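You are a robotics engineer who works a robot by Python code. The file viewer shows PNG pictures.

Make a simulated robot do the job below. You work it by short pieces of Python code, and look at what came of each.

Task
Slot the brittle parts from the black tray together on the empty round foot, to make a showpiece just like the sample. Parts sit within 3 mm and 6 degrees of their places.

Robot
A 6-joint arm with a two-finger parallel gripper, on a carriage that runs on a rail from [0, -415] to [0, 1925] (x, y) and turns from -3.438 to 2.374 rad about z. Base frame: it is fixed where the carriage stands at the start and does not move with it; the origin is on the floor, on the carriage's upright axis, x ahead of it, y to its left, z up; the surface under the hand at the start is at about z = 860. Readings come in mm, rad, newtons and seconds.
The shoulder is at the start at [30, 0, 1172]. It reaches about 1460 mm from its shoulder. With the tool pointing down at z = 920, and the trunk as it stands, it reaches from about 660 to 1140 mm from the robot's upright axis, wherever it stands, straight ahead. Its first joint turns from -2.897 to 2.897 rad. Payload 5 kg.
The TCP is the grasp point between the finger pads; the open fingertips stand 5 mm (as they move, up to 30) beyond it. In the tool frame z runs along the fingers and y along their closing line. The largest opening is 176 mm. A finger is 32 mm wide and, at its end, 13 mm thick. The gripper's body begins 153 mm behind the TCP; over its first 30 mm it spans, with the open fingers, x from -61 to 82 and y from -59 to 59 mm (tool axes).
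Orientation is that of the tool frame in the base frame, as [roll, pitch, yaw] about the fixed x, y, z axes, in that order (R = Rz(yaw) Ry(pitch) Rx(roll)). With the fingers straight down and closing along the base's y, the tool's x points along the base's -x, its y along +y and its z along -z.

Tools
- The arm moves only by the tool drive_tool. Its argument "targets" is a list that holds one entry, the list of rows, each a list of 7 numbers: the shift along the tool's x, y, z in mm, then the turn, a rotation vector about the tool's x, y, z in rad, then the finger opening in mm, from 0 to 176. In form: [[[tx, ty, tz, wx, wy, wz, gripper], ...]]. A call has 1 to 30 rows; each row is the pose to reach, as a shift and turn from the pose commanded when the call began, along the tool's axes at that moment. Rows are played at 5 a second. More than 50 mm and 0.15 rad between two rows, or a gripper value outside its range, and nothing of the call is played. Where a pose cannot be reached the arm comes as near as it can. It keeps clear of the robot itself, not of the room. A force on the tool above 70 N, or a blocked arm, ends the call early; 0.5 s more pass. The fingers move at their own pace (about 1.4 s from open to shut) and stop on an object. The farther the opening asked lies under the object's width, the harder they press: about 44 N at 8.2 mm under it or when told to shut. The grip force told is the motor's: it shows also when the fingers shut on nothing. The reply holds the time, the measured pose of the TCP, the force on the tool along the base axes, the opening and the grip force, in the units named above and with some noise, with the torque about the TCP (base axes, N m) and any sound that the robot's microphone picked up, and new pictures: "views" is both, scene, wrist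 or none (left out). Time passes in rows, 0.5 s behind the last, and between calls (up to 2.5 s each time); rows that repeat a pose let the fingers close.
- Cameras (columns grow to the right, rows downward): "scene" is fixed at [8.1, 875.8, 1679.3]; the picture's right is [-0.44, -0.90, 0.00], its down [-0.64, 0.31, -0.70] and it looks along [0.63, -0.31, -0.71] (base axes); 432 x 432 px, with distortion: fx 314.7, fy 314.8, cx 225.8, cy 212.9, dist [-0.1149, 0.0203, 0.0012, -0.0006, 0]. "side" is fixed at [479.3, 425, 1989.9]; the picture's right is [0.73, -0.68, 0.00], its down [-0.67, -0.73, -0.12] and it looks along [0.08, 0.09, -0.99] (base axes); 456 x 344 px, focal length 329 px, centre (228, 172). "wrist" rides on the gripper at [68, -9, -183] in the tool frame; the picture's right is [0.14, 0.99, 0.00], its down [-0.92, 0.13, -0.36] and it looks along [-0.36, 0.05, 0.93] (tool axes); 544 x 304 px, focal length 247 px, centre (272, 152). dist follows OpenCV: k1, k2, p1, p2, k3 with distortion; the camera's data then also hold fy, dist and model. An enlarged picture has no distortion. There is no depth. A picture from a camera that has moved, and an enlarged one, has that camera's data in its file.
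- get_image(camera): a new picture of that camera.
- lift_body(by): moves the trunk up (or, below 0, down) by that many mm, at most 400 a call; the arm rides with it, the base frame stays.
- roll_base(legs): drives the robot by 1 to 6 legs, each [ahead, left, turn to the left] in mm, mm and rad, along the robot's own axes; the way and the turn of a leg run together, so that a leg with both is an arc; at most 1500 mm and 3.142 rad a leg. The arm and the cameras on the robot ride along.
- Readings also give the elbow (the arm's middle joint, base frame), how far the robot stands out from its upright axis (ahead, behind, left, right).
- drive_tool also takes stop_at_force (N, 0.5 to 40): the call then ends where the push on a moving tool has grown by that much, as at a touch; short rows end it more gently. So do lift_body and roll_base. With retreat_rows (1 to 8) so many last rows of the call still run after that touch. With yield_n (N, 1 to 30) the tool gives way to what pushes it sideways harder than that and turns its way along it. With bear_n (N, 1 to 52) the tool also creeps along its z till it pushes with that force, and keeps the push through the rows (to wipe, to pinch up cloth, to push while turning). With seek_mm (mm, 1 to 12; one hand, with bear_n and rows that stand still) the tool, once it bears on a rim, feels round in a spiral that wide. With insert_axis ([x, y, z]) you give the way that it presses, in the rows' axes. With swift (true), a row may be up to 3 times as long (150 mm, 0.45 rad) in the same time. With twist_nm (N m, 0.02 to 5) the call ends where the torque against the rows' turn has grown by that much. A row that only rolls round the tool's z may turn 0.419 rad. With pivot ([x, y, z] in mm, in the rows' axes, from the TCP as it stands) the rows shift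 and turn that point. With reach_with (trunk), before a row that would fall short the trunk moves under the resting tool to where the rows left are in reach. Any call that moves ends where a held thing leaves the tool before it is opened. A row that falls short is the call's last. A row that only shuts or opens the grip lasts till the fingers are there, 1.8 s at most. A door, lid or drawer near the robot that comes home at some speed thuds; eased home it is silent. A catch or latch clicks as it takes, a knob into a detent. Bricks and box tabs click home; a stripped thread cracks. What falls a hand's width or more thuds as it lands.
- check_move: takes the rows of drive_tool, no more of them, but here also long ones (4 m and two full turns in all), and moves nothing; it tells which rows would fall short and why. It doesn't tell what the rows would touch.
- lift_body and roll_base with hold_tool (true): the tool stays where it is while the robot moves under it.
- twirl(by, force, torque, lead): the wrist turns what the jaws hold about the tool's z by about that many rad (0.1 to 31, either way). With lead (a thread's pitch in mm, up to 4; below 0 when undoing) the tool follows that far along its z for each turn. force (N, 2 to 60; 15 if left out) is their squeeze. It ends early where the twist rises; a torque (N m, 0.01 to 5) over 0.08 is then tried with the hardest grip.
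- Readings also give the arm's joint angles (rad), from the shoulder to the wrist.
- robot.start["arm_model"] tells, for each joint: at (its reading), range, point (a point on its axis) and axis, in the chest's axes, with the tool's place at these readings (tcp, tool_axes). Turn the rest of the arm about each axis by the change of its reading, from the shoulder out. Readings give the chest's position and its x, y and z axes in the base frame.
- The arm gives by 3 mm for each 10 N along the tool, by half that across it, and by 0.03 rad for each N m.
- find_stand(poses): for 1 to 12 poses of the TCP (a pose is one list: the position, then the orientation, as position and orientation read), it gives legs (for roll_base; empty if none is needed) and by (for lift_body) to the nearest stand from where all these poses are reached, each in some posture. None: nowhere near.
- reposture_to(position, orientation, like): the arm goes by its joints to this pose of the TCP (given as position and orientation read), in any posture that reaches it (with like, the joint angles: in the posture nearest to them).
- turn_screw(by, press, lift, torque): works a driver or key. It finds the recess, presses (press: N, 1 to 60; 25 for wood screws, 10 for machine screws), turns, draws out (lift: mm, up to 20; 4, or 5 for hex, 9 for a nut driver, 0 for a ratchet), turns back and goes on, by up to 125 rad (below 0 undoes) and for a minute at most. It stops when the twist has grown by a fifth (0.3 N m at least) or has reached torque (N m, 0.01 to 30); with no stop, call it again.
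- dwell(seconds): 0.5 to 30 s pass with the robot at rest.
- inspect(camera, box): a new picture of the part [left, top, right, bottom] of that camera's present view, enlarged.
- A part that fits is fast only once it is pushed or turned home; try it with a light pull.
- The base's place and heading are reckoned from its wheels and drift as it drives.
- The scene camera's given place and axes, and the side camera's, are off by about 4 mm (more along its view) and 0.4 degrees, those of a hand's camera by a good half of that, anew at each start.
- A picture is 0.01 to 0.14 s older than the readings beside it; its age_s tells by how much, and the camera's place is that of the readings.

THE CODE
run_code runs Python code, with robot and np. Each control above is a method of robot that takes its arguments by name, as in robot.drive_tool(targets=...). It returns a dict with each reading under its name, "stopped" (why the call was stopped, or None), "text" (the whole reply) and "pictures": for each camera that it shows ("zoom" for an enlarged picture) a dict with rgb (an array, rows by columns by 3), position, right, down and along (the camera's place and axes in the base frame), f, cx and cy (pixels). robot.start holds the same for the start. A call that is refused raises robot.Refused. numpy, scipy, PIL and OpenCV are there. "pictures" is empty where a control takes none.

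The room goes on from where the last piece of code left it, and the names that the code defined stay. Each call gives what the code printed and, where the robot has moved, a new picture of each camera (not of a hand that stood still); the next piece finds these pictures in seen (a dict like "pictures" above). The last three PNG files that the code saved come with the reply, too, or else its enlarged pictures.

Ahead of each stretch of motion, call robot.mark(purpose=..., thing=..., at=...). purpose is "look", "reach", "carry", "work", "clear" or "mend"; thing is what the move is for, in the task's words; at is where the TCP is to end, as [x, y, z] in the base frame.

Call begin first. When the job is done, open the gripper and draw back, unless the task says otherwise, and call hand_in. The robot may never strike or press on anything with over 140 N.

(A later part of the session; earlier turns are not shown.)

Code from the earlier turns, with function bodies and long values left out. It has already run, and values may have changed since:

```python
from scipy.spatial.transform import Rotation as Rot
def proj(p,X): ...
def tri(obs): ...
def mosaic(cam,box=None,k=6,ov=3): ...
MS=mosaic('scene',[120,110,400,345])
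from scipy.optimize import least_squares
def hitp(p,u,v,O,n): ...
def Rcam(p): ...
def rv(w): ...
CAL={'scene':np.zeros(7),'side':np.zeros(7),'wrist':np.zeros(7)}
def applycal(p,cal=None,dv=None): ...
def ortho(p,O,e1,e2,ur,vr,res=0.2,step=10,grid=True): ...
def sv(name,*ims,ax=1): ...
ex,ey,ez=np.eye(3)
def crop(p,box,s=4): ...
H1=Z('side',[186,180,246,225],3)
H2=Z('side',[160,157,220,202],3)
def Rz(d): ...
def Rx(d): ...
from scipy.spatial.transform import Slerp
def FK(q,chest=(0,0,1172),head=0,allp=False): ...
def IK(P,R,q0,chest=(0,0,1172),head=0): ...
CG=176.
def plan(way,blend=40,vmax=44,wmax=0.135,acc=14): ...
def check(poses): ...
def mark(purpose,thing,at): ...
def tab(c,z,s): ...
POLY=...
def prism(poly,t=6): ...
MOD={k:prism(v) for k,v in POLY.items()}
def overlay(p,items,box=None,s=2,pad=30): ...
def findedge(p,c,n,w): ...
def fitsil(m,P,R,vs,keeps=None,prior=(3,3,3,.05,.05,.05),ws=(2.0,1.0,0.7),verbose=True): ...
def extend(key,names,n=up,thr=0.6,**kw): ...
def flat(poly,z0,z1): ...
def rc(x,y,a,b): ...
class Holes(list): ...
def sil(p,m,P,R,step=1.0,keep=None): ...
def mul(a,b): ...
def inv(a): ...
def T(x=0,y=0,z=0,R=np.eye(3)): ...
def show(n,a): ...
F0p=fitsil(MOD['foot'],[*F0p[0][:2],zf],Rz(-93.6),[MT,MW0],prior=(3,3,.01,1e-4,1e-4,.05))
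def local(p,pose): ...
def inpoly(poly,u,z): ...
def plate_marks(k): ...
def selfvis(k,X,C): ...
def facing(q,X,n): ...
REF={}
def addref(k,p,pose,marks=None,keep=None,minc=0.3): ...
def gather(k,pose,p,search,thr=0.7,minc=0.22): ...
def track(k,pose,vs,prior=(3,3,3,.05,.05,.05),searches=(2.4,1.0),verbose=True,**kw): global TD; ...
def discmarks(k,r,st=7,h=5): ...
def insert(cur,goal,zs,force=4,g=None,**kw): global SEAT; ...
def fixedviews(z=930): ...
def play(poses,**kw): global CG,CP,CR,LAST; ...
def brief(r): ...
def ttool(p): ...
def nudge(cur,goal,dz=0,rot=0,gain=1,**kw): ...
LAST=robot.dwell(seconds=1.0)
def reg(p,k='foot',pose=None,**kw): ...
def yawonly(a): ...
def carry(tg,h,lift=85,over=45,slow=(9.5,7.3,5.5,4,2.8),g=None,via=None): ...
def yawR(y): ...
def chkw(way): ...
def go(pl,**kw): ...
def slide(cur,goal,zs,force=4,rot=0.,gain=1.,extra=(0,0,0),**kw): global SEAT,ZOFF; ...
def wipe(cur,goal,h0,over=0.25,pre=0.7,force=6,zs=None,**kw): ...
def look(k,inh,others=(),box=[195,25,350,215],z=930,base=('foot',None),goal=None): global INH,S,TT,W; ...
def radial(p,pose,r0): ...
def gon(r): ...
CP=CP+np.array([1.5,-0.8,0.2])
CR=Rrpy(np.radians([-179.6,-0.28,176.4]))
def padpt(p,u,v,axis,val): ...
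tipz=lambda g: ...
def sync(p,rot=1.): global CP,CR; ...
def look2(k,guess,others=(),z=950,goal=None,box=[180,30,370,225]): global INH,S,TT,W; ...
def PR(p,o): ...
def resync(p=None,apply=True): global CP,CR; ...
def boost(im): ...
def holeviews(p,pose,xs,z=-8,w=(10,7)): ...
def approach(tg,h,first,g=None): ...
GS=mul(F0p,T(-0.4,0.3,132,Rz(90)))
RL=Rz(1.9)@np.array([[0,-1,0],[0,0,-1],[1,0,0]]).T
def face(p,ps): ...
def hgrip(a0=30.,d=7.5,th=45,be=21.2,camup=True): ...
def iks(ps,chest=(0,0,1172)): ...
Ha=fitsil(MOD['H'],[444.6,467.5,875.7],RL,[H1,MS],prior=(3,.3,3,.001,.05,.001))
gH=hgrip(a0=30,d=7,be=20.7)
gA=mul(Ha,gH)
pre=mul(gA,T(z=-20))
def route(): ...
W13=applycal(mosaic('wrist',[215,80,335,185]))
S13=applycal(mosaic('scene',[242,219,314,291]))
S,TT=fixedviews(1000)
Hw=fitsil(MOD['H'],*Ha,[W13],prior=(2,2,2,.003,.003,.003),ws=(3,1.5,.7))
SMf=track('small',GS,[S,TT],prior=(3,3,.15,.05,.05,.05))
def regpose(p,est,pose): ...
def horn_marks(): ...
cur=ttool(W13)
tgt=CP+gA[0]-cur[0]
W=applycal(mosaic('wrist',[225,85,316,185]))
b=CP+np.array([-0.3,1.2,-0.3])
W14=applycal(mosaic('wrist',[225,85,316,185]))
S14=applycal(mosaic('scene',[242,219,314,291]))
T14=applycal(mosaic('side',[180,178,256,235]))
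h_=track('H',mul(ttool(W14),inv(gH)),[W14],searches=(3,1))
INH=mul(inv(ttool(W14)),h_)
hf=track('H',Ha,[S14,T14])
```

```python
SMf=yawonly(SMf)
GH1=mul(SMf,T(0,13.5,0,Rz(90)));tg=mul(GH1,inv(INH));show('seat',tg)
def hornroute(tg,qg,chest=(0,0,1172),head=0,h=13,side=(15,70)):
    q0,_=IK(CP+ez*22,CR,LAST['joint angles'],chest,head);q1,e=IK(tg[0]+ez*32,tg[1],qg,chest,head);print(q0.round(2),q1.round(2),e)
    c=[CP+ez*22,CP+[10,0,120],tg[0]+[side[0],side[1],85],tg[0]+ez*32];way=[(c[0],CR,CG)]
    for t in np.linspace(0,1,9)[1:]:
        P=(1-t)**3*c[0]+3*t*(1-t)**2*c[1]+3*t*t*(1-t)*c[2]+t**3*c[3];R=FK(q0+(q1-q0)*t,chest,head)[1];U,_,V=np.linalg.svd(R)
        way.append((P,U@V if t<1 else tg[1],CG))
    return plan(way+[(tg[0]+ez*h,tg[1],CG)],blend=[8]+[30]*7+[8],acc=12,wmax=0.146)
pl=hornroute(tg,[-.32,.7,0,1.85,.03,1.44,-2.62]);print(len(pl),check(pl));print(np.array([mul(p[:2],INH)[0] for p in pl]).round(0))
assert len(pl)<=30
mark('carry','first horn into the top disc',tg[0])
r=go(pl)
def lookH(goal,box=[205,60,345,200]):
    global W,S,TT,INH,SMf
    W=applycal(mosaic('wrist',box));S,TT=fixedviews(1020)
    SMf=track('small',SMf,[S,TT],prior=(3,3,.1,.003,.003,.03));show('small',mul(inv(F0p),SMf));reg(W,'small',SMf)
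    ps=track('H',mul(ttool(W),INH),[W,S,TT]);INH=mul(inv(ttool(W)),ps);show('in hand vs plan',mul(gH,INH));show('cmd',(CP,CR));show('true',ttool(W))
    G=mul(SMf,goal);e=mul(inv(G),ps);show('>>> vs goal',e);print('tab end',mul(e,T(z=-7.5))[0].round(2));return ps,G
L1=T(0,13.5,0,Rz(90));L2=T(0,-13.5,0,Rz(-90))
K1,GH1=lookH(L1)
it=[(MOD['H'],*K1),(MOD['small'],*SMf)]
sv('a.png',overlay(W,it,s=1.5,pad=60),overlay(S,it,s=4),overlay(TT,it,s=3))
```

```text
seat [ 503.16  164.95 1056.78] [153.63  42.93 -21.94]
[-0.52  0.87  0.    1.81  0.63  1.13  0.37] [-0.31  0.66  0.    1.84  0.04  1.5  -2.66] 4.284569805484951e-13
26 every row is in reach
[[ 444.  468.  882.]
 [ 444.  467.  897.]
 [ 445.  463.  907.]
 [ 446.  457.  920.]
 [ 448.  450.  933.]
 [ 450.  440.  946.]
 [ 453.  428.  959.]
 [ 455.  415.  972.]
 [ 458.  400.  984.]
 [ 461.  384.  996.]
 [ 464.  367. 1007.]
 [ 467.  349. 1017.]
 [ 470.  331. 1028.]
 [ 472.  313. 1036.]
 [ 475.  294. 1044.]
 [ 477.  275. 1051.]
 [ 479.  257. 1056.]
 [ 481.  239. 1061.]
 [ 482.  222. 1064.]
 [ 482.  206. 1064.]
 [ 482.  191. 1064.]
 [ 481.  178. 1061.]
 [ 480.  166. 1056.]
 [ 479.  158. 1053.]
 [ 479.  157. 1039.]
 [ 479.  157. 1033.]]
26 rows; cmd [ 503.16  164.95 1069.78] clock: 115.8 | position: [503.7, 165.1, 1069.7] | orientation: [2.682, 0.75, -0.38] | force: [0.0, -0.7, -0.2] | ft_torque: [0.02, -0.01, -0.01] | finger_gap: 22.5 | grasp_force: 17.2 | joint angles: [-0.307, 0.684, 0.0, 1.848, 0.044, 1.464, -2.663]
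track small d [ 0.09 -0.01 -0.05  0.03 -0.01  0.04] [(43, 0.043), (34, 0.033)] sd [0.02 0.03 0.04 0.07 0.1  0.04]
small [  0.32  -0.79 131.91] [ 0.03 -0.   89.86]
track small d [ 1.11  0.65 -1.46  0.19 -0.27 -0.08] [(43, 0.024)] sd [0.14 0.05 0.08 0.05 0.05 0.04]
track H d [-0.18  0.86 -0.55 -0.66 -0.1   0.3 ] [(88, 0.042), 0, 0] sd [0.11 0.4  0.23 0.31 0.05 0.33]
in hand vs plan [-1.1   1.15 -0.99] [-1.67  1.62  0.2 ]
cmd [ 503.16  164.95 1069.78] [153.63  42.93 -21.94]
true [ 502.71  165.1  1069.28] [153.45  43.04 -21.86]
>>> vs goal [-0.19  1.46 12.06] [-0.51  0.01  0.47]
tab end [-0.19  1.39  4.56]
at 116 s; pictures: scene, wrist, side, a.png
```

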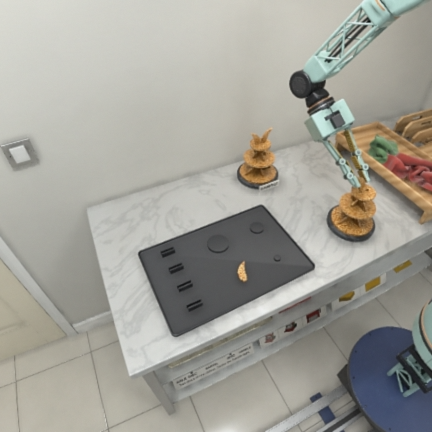

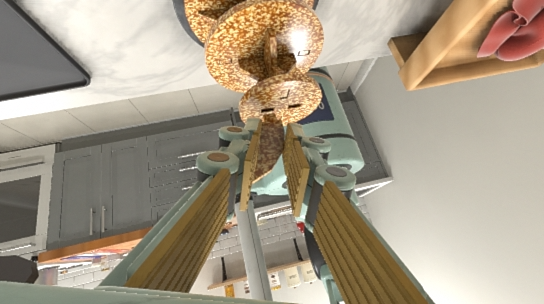

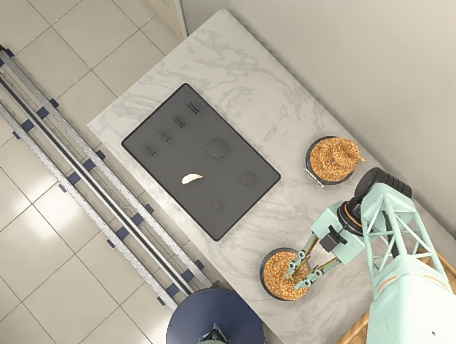

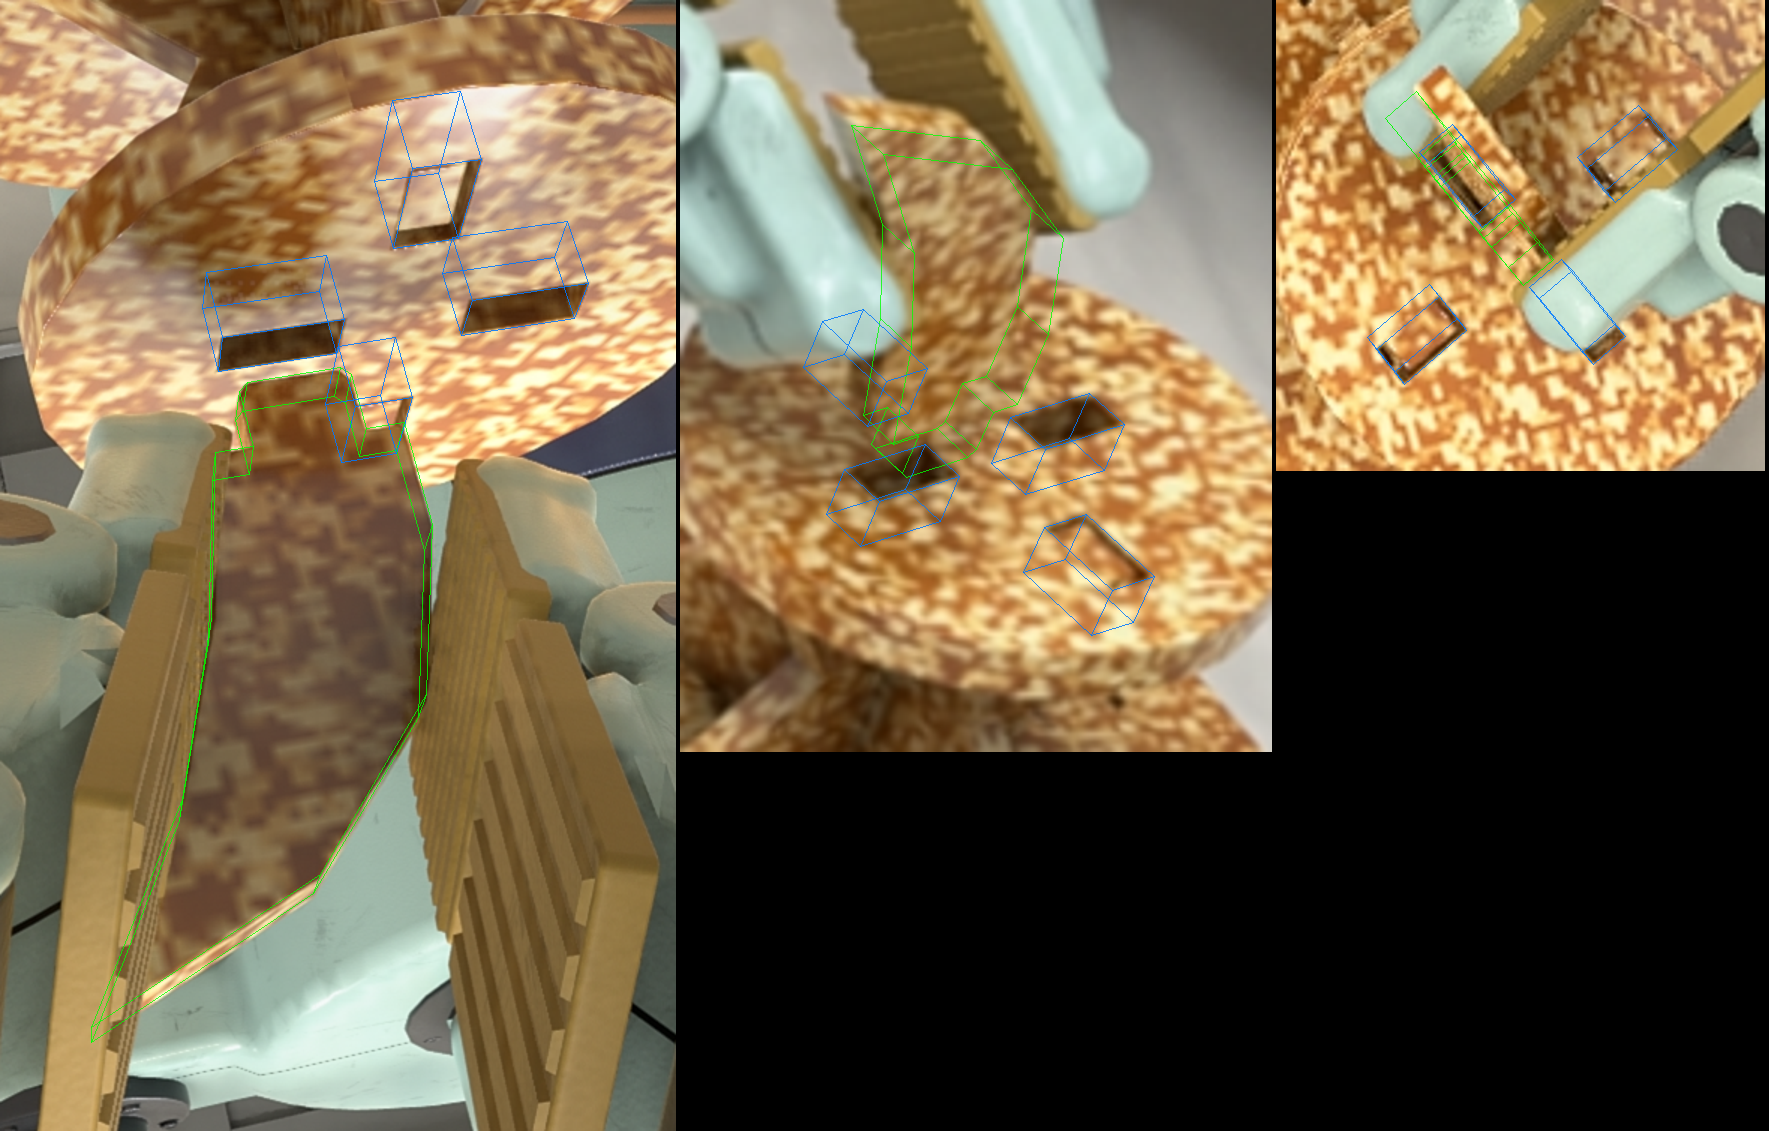

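```python
def around(p,X,r,s):
    c=proj(p,X);return crop(p,(c[0]-r,c[1]-r,c[0]+r,c[1]+r),s)
c_=mul(K1,T(8,0,22))[0]
sv('a.png',around(S,c_,75,6),around(TT,c_,60,7))
Kb=mul(K1,T(0,-4,1.5))
sv('b.png',ortho(S,Kb[0]+Kb[1][:,1]*3,Kb[1][:,0],Kb[1][:,2],(-20,40),(-15,62),.1,5),ortho(W13,Ha[0]-Ha[1][:,1]*3,Ha[1][:,0],Ha[1][:,2],(-20,40),(-15,62),.1,5),boost(ortho(W,K1[0]-K1[1][:,1]*3,K1[1][:,0],K1[1][:,2],(-20,40),(-15,62),.1,5)))
```

```text
at 116 s; pictures: a.png, b.png
```

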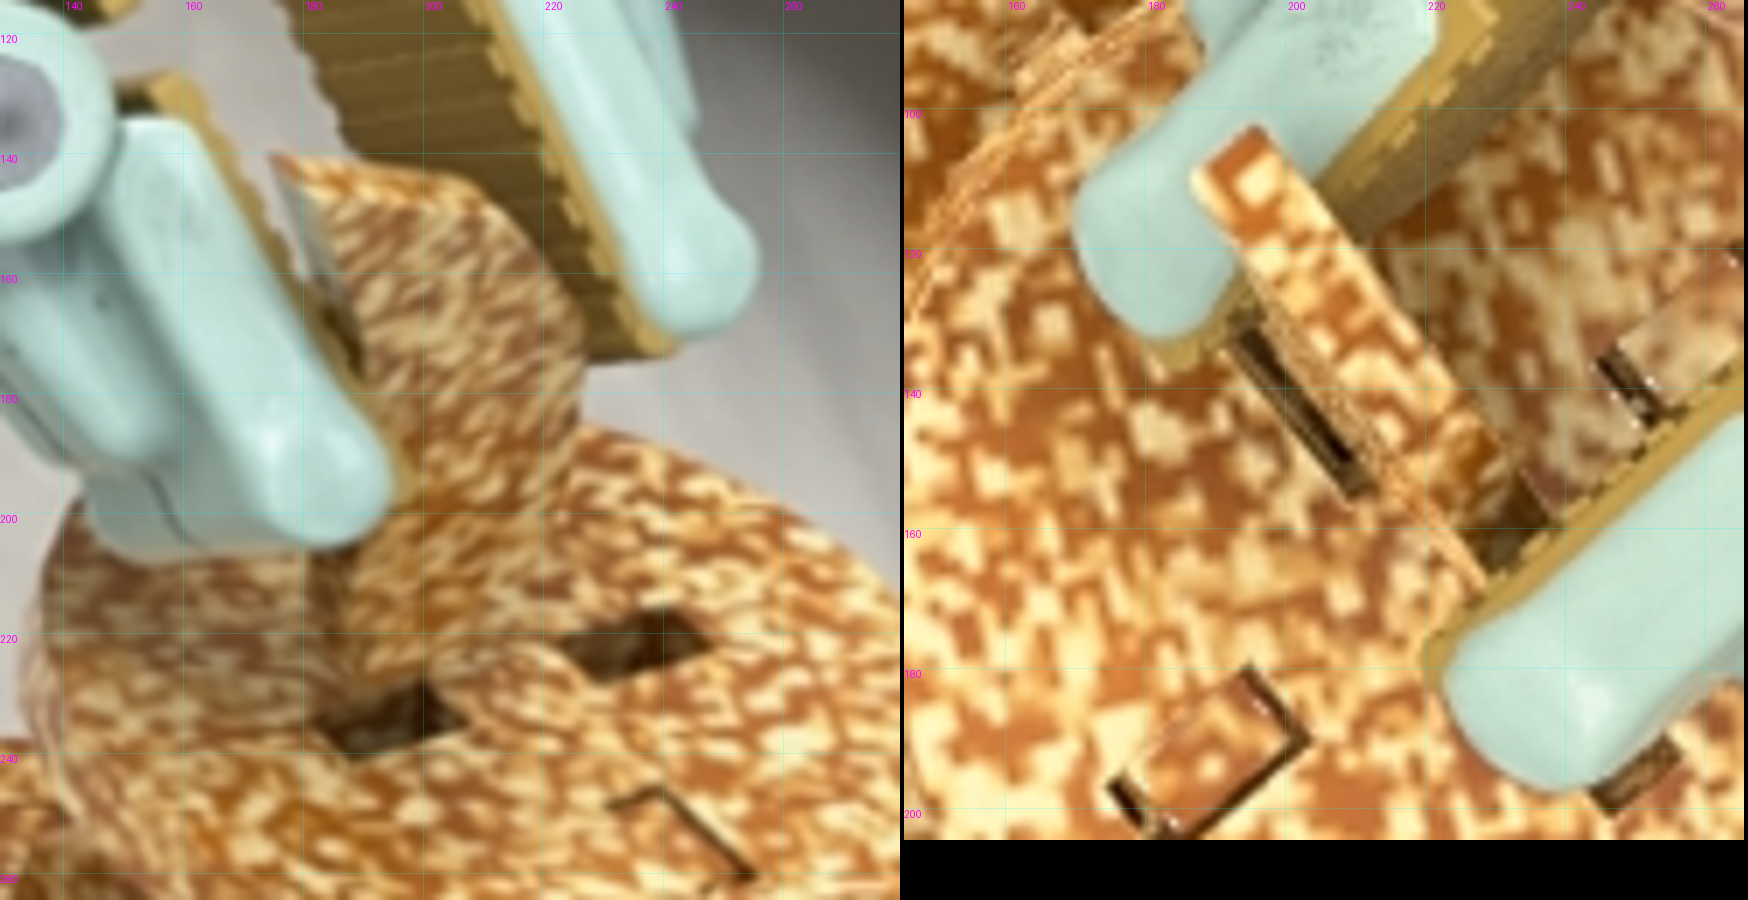

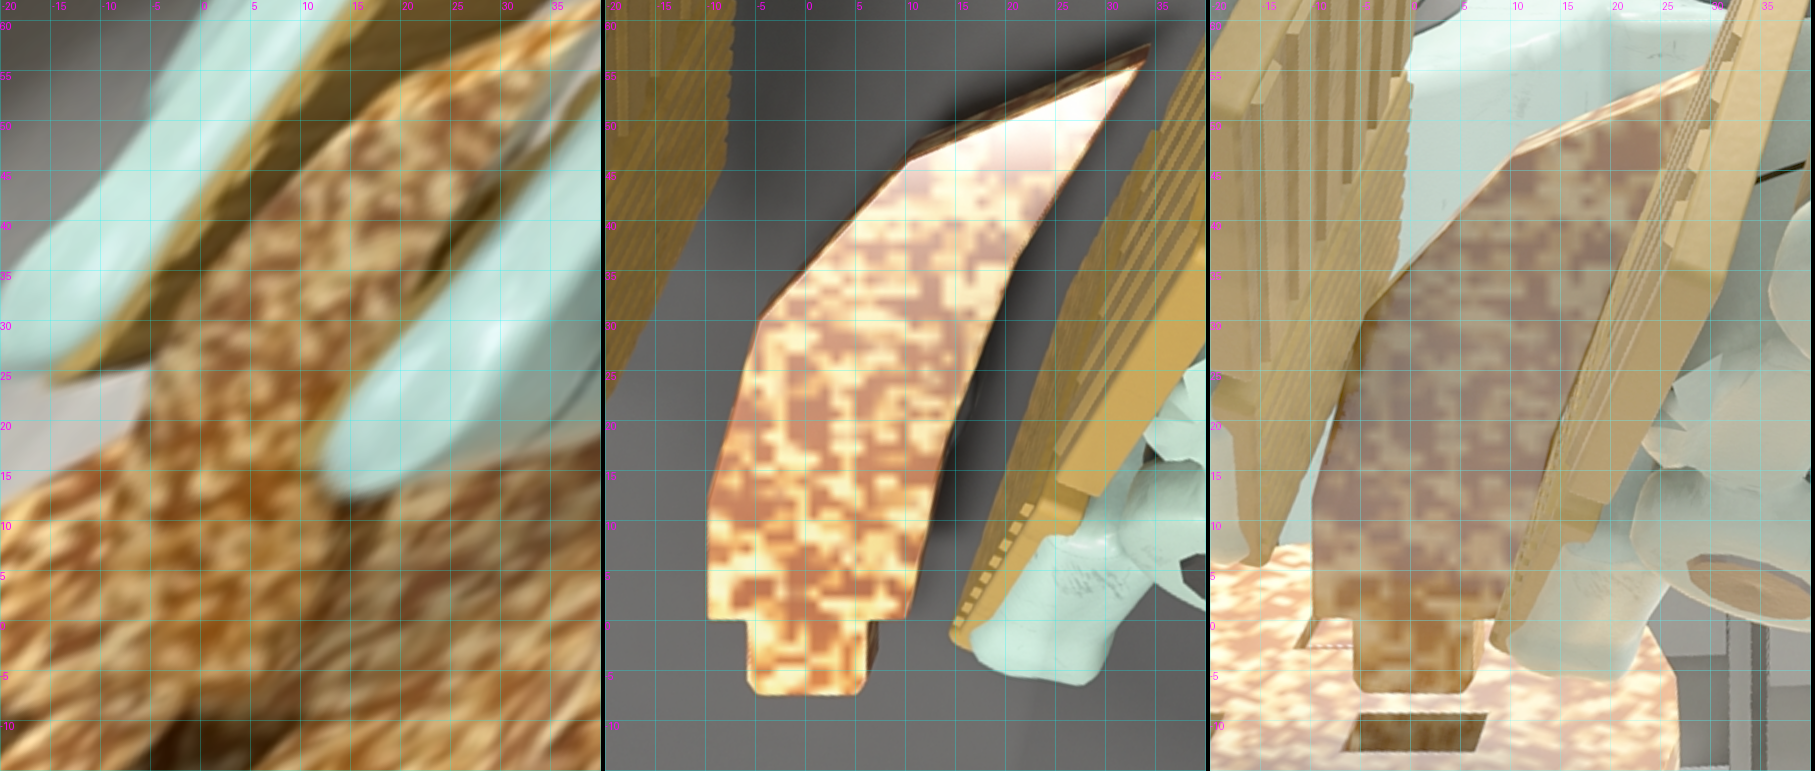

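```python
X,e=tri([(S,175,140),(TT,195.5,102.5)]);print('tip in goal frame',mul(inv(GH1),T(*X))[0],e)
def mirror(k):
    q,L=REF[k][-1];q=dict(q);m=np.array([1,-1,1.])
    for a in('position','right','down','along'): q[a]=q[a]*m
    REF[k].append((q,[(X*m,n*m,h) for X,n,h in L]))
mirror('H')
K=mul(K1,T(0,-2,1,Rx(4)))
for i in range(2): K=track('H',K,[W,S],searches=(4,1.5),prior=(5,5,5,.2,.2,.2));show('vs goal',mul(inv(GH1),K))
print('tip',mul(mul(inv(GH1),K),T(34,-3,56))[0])
Kw=track('H',K,[W],prior=(5,5,5,.2,.2,.2));show('wrist only',mul(inv(GH1),Kw));show('in hand vs plan',mul(gH,mul(inv(ttool(W)),K)))
it=[(MOD['H'],*K),(MOD['small'],*SMf)]
sv('a.png',overlay(W,it,s=1.5,pad=60),overlay(S,it,s=4),overlay(TT,it,s=3))
```

```text
tip in goal frame [34.64367198 -5.78163312 69.63504391] [0.2, 0.2]
track H d [-0.08  2.3  -1.38 -4.24 -0.03  0.05] [(89, 0.052), 0] sd [0.11 0.39 0.26 0.32 0.05 0.34]
vs goal [-0.28  1.84 11.84] [-0.74 -0.02  0.52]
track H d [-0.01  0.03 -0.02 -0.03  0.    0.01] [(89, 0.051), 0] sd [0.11 0.41 0.23 0.32 0.05 0.34]
vs goal [-0.29  1.88 11.82] [-0.77 -0.02  0.53]
tip [33.71520582 -0.05240413 67.86849298]
track H d [ 0.08 -0.38  0.21  0.25  0.03 -0.02] [(88, 0.042)] sd [0.11 0.4  0.22 0.31 0.05 0.33]
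wrist only [-0.21  1.5  12.04] [-0.53  0.01  0.5 ]
in hand vs plan [-1.2   1.56 -1.24] [-1.94  1.59  0.26]
at 116 s; pictures: a.png
```

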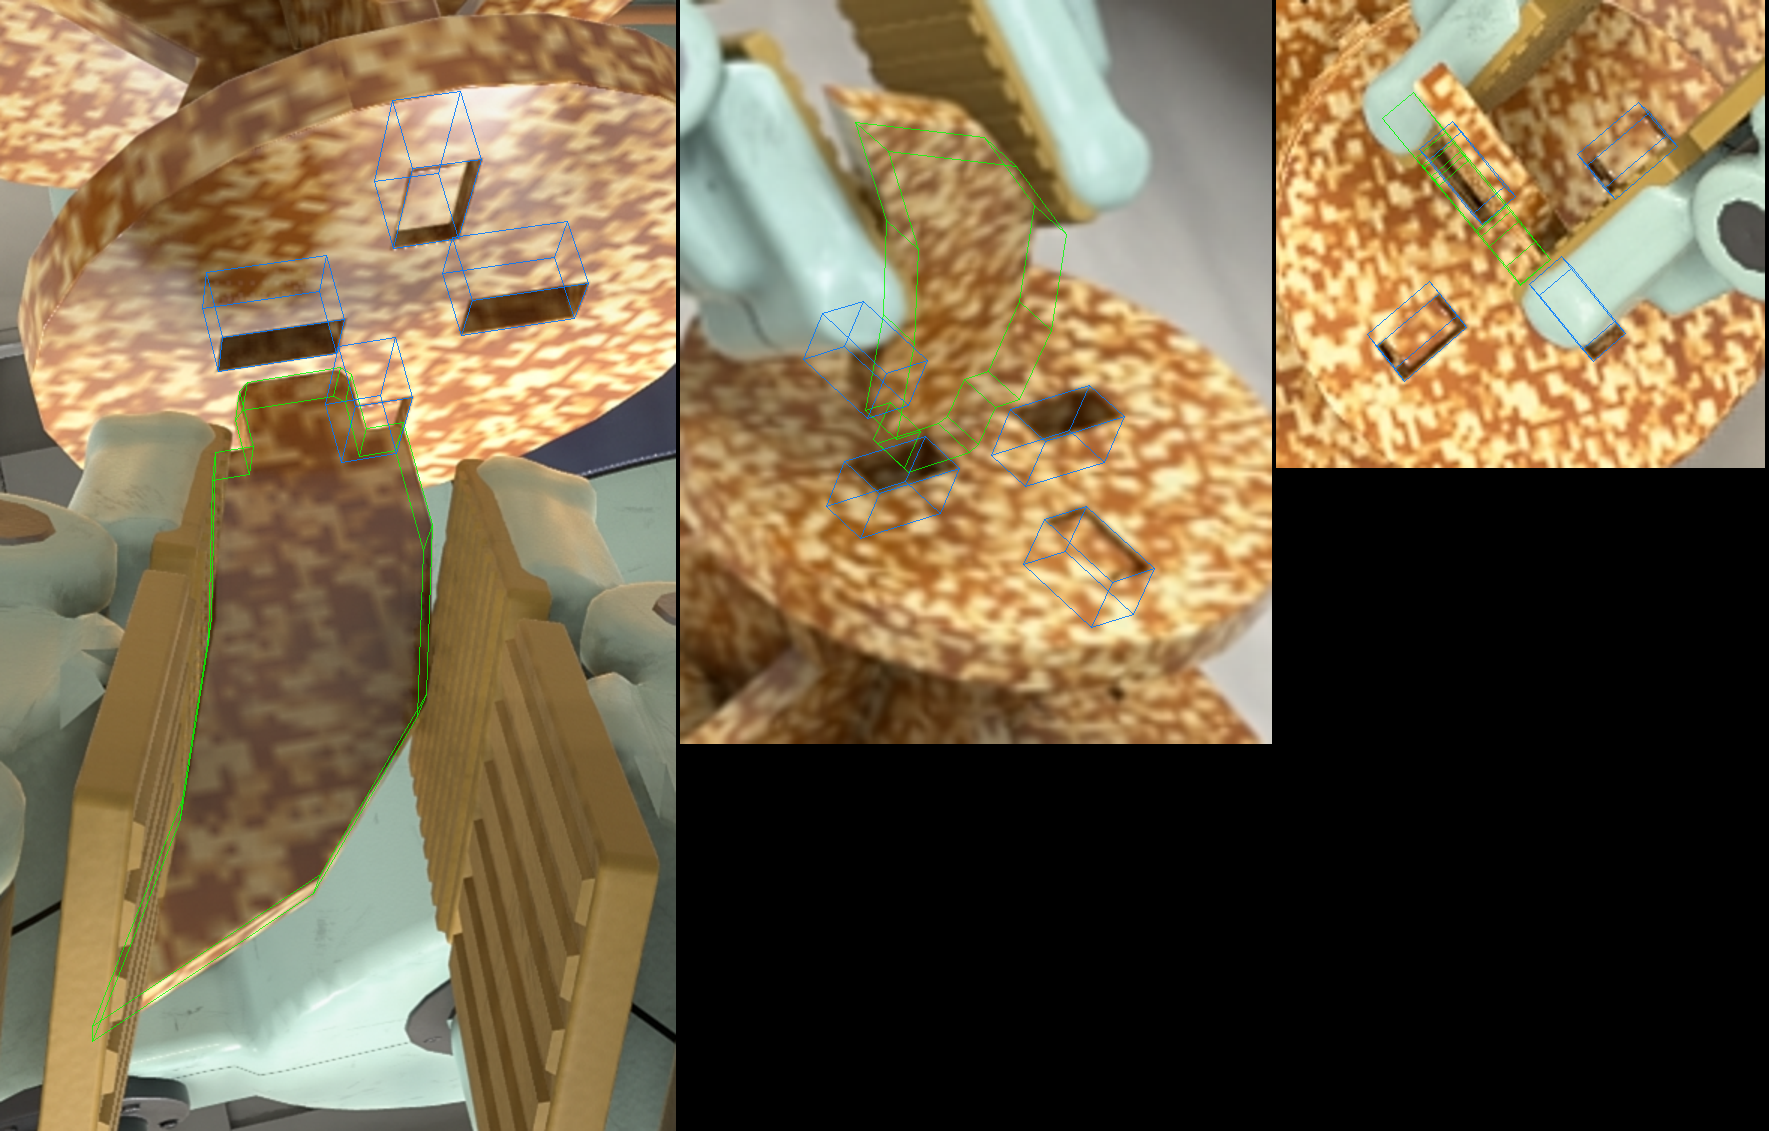

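```python
def pads(g):
    z=tipz(g);out=[]
    for s in(1,-1):
        c=[np.array([x,s*g/2,zz]) for x,zz in((16,z),(-16,z),(-16,z-36),(16,z-36))];out+=[(c[i],c[(i+1)%4]) for i in range(4)]
    return out
it=[(pads(22.5),*ttool(W)),(MOD['H'],*K1)]
sv('a.png',overlay(W,it,s=1.3,pad=40),overlay(S,it,s=4),overlay(TT,it,s=4))
t14=mul(hf,inv(mul(inv(ttool(W14)),h_)));it=[(pads(22.5),*t14),(MOD['H'],*hf)]
sv('b.png',overlay(W14,it,s=1.3,pad=40),overlay(S14,it,s=4),overlay(T14,it,s=4))
print(W['f'],W14['f'],W13['f'],W['dv'],S['f'],TT['f'])
D=gather('H',K1,W,1.0);E=np.array([mul(inv(K1),T(*hitp(W,*d[3:5],K1[0]-3*K1[1][:,1],K1[1][:,1])))[0]-d[:3] for d in D])
print(np.c_[D[:,[0,2]],E[:,[0,2]],D[:,5]].round(2)[::4])
```

```text
1485.1719647901234 1485.1719647901234 1485.1719647901234 [-0.00623705  0.55467786  0.47330428 -0.00451371  0.00330601  0.00163725] 1882.6978499827326 1974.7592180970519
[[-5.    5.5  -0.06  0.08  0.93]
 [-5.   15.5   0.18 -0.09  0.77]
 [-2.5   5.5  -0.04 -0.01  0.93]
 [-2.5  15.5   0.01 -0.03  0.93]
 [-2.5  25.5   0.16 -0.07  0.82]
 [ 0.    5.5   0.01 -0.    0.98]
 [ 0.   15.5  -0.04  0.01  0.98]
 [ 0.   25.5   0.21 -0.1   0.87]
 [ 2.5   3.   -0.13 -0.    0.86]
 [ 2.5  13.   -0.01 -0.01  0.98]
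 [ 2.5  23.   -0.13  0.03  0.96]
 [ 5.    5.5  -0.   -0.04  0.94]
 [ 5.   15.5   0.01 -0.03  0.98]
 [ 5.   25.5  -0.01  0.    0.96]
 [ 7.5   8.   -0.02  0.01  0.93]
 [ 7.5  18.    0.03 -0.04  0.98]
 [ 7.5  28.   -0.01  0.    0.98]
 [10.   18.   -0.1   0.04  0.93]
 [10.   28.    0.05  0.01  0.97]
 [12.5  23.   -0.23 -0.01  0.71]
 [12.5  33.    0.07 -0.    0.98]
 [15.   33.   -0.12 -0.    0.81]]
at 116 s; pictures: a.png, b.png
```

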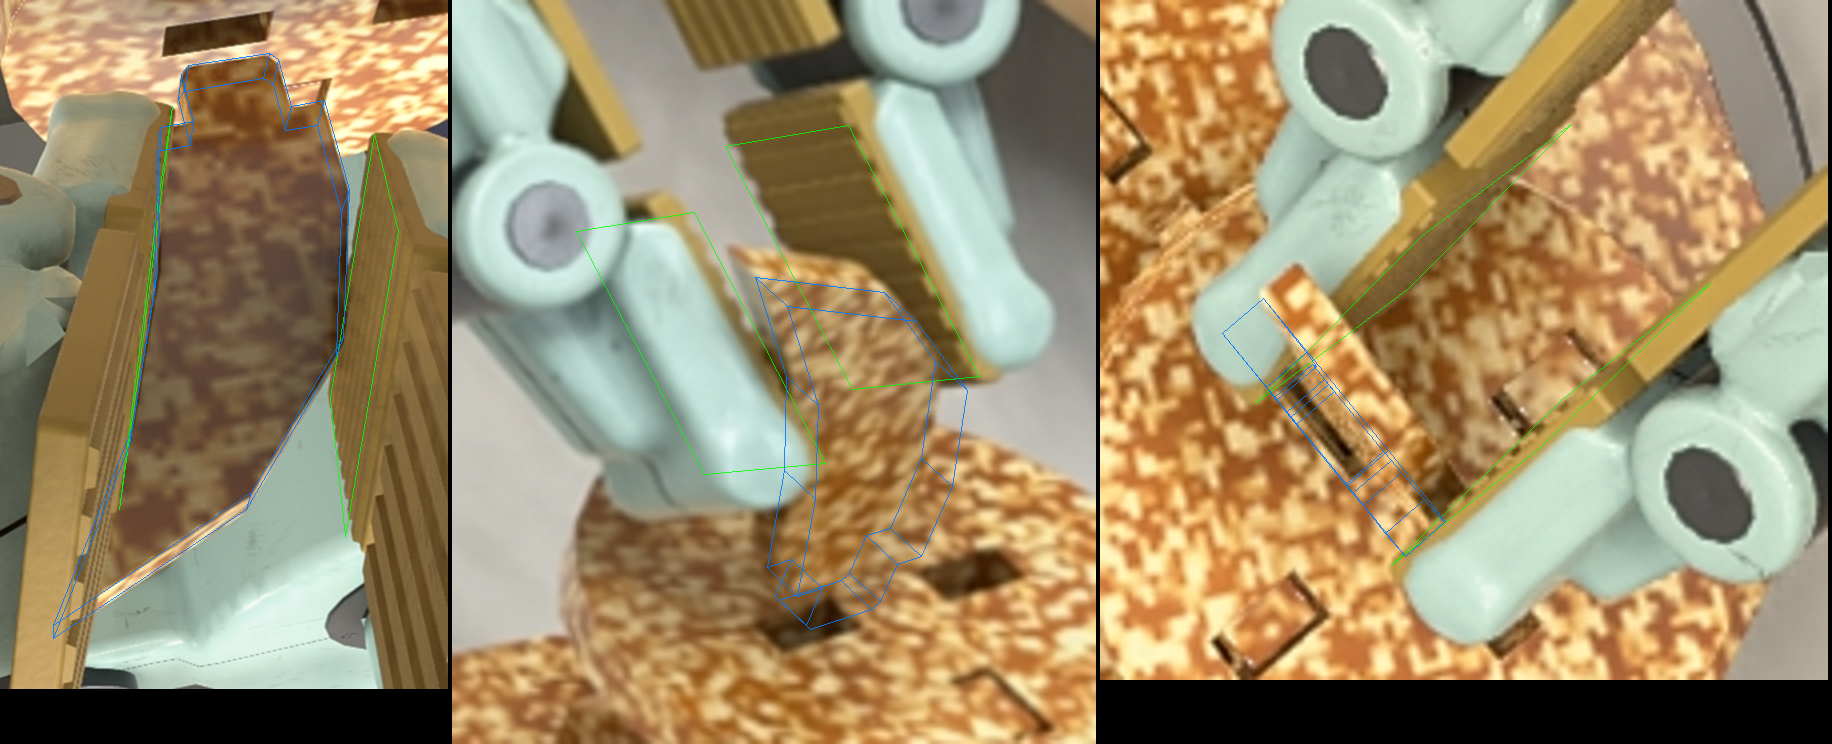

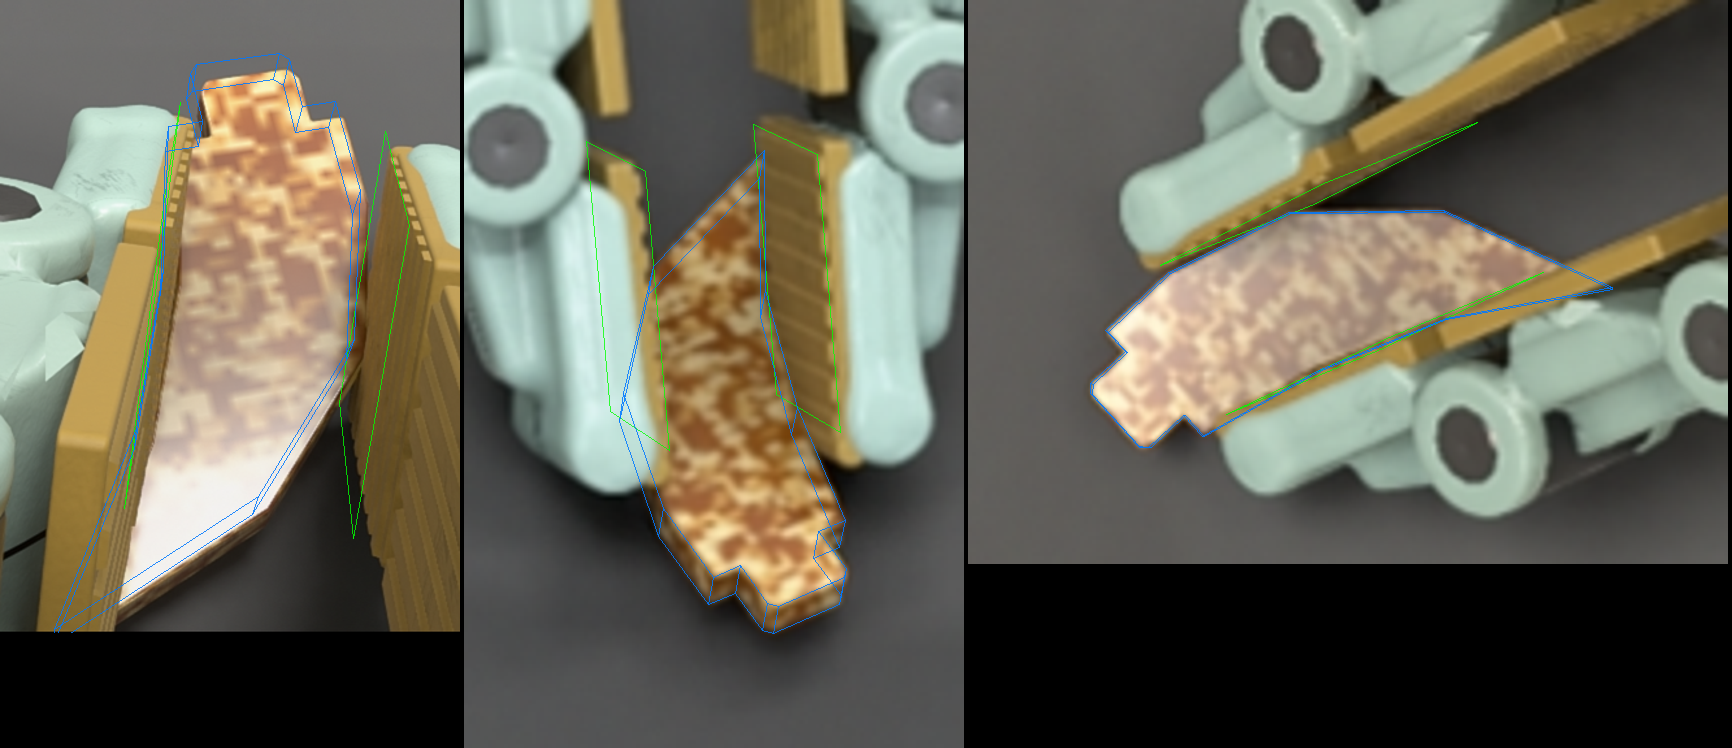

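```python
K=mul(GH1,T(0.3,-2.7,13.8))
Ks=track('H',K,[S],searches=(4,1.5),prior=(1,1,1,.01,.01,.01),thr=0.55);show('scene',mul(inv(GH1),Ks))
def fitpts(pose,obs,prior=(5,5,5,.03,.03,.03)):
    def f(x):
        P,R=pose[0]+pose[1]@x[:3],pose[1]@rv(x[3:])
        return np.concatenate([(proj(p,R@np.array(X,float)+P)-uv)*((P-p['position'])@p['along'])/p['f']/sg for p,X,uv,sg in obs]+[x/prior])
    s=least_squares(f,np.zeros(6));print('res',(s.fun[:-6].reshape(-1,2)*np.array([o[3] for o in obs])[:,None]).round(2).tolist());return pose[0]+pose[1]@s.x[:3],pose[1]@rv(s.x[3:])
def wobs(Kw): return [(W,X,proj(W,mul(Kw,T(*X))[0]),.25) for X in((0,-3,-2),(2,-3,15),(10,-3,36))]
obs=wobs(K1)+[(S,(34,-3,56),(175,140),.4),(TT,(34,-3,56),(195.5,102.5),.25),(TT,(34,3,56),(186.3,109.5),.25)]
K=fitpts(mul(GH1,T(0.3,-2.7,13.8)),obs);show('pts',mul(inv(GH1),K))
it=[(MOD['H'],*K),(MOD['small'],*SMf)]
sv('a.png',overlay(W,it,s=1.5,pad=60),overlay(S,it,s=5),overlay(TT,it,s=4))
sv('b.png',ortho(TT,mul(GH1,T(z=13.8+40))[0],GH1[1][:,0],GH1[1][:,1],(-20,40),(-15,15),.05,2,False),ortho(S,K[0]+K[1][:,1]*3,K[1][:,0],K[1][:,2],(-20,40),(-15,15),.05,2,False),ax=0)
```

```text
track H d [-0.88  1.69 -0.57 -0.08  0.68  0.12] [(7, 0.398)] sd [0.65 0.49 0.6  0.33 0.28 0.54]
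scene [-0.58 -1.01 13.23] [-0.08  0.68  0.12]
res [[0.0, -0.04], [0.02, -0.02], [-0.03, 0.04], [-0.75, -0.17], [0.29, -0.21], [-0.33, 0.52]]
pts [ 0.6  -1.48 13.66] [ 0.82  0.23 -1.61]
at 116 s; pictures: b.png
```

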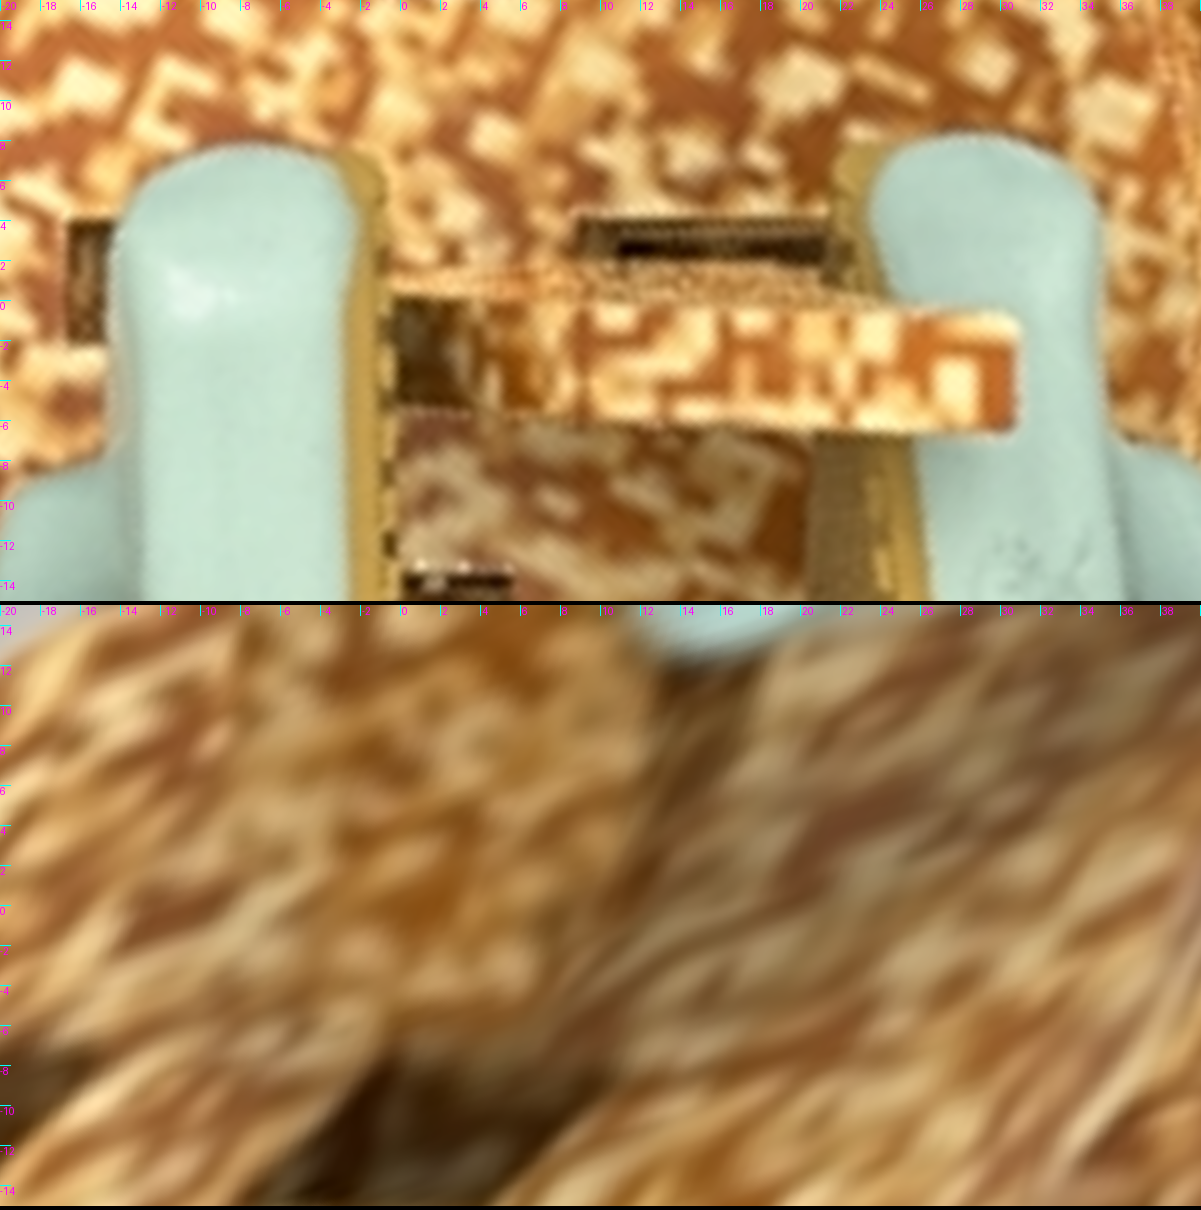

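```python
REF['H']=REF['H'][:1]
K=mul(GH1,T(0.65,-1.85,13.75,Rx(1.4)))
addref('H',TT,K,[m for m in plate_marks('H') if m[1][2]>0.5 and m[0][2]>38]);addref('H',S,K,[(X*[1,-1,1],-n,h) for X,n,h in horn_marks() if X[0]<8 or X[2]>36])
INH=mul(inv(ttool(W)),K)
r=slide(mul(K,T(z=-7.5)),mul(GH1,T(z=-7.5)),[12.4,10.8,9.5,8.6],gain=0.85,force=2.5)
def lookH(goal,box=[205,60,345,200]):
    global W,S,TT,INH,SMf
    W=applycal(mosaic('wrist',box));S,TT=fixedviews(1020)
    SMf=track('small',SMf,[S,TT],prior=(3,3,.1,.003,.003,.03));show('small',mul(inv(F0p),SMf));reg(W,'small',SMf)
    G=mul(SMf,goal);g=mul(ttool(W),INH);show('by hand',mul(inv(G),g))
    ps=track('H',g,[S,TT],prior=(3,3,3,.01,.003,.003));show('cmd',(CP,CR));show('true',ttool(W))
    e=mul(inv(G),ps);show('>>> vs goal',e);print('tab end',mul(e,T(z=-7.5))[0].round(2))
    sv('a.png',ortho(TT,G[0],G[1][:,0],G[1][:,1],(-32,28),(-12,12),.05,2,False),boost(ortho(W,G[0]-G[1][:,1]*3,G[1][:,0],G[1][:,2],(-32,28),(-8,22),.05,2,False)),ax=0)
    sv('b.png',around(S,G[0]+ez*15,110,3.5))
    return ps,G
K2,GH1=lookH(L1)
```

```text
4 rows; cmd [ 501.71  164.49 1064.63] clock: 116.8 | position: [501.6, 164.8, 1064.3] | orientation: [2.682, 0.75, -0.38] | force: [-0.1, 0.7, 0.4] | ft_torque: [-0.01, 0.02, 0.05] | finger_gap: 22.5 | grasp_force: 17.3 | joint angles: [-0.307, 0.686, 0.0, 1.854, 0.044, 1.454, -2.663]
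track small d [-0.   -0.    0.   -0.   -0.01 -0.  ] [(39, 0.043), (35, 0.036)] sd [0.02 0.03 0.04 0.07 0.1  0.04]
small [  0.32  -0.8  131.91] [ 0.03 -0.02 89.86]
track small d [ 1.89  0.4  -0.61  0.04 -0.02 -0.04] [(38, 0.016)] sd [0.17 0.06 0.1  0.05 0.06 0.05]
by hand [-0.23 -1.09  9.31] [ 1.18 -0.13 -0.  ]
track H d [-0.02 -0.   -0.13 -0.17  0.08 -0.01] [(91, 0.056), (10, 0.041)] sd [0.07 0.06 0.05 0.09 0.05 0.13]
cmd [ 501.71  164.49 1064.63] [153.63  42.93 -21.94]
true [ 501.75  164.2  1064.94] [153.71  42.86 -21.68]
>>> vs goal [-0.25 -1.09  9.19] [ 1.01 -0.05 -0.01]
tab end [-0.25 -0.96  1.69]
at 117 s; pictures: scene, wrist, side, a.png, b.png
```

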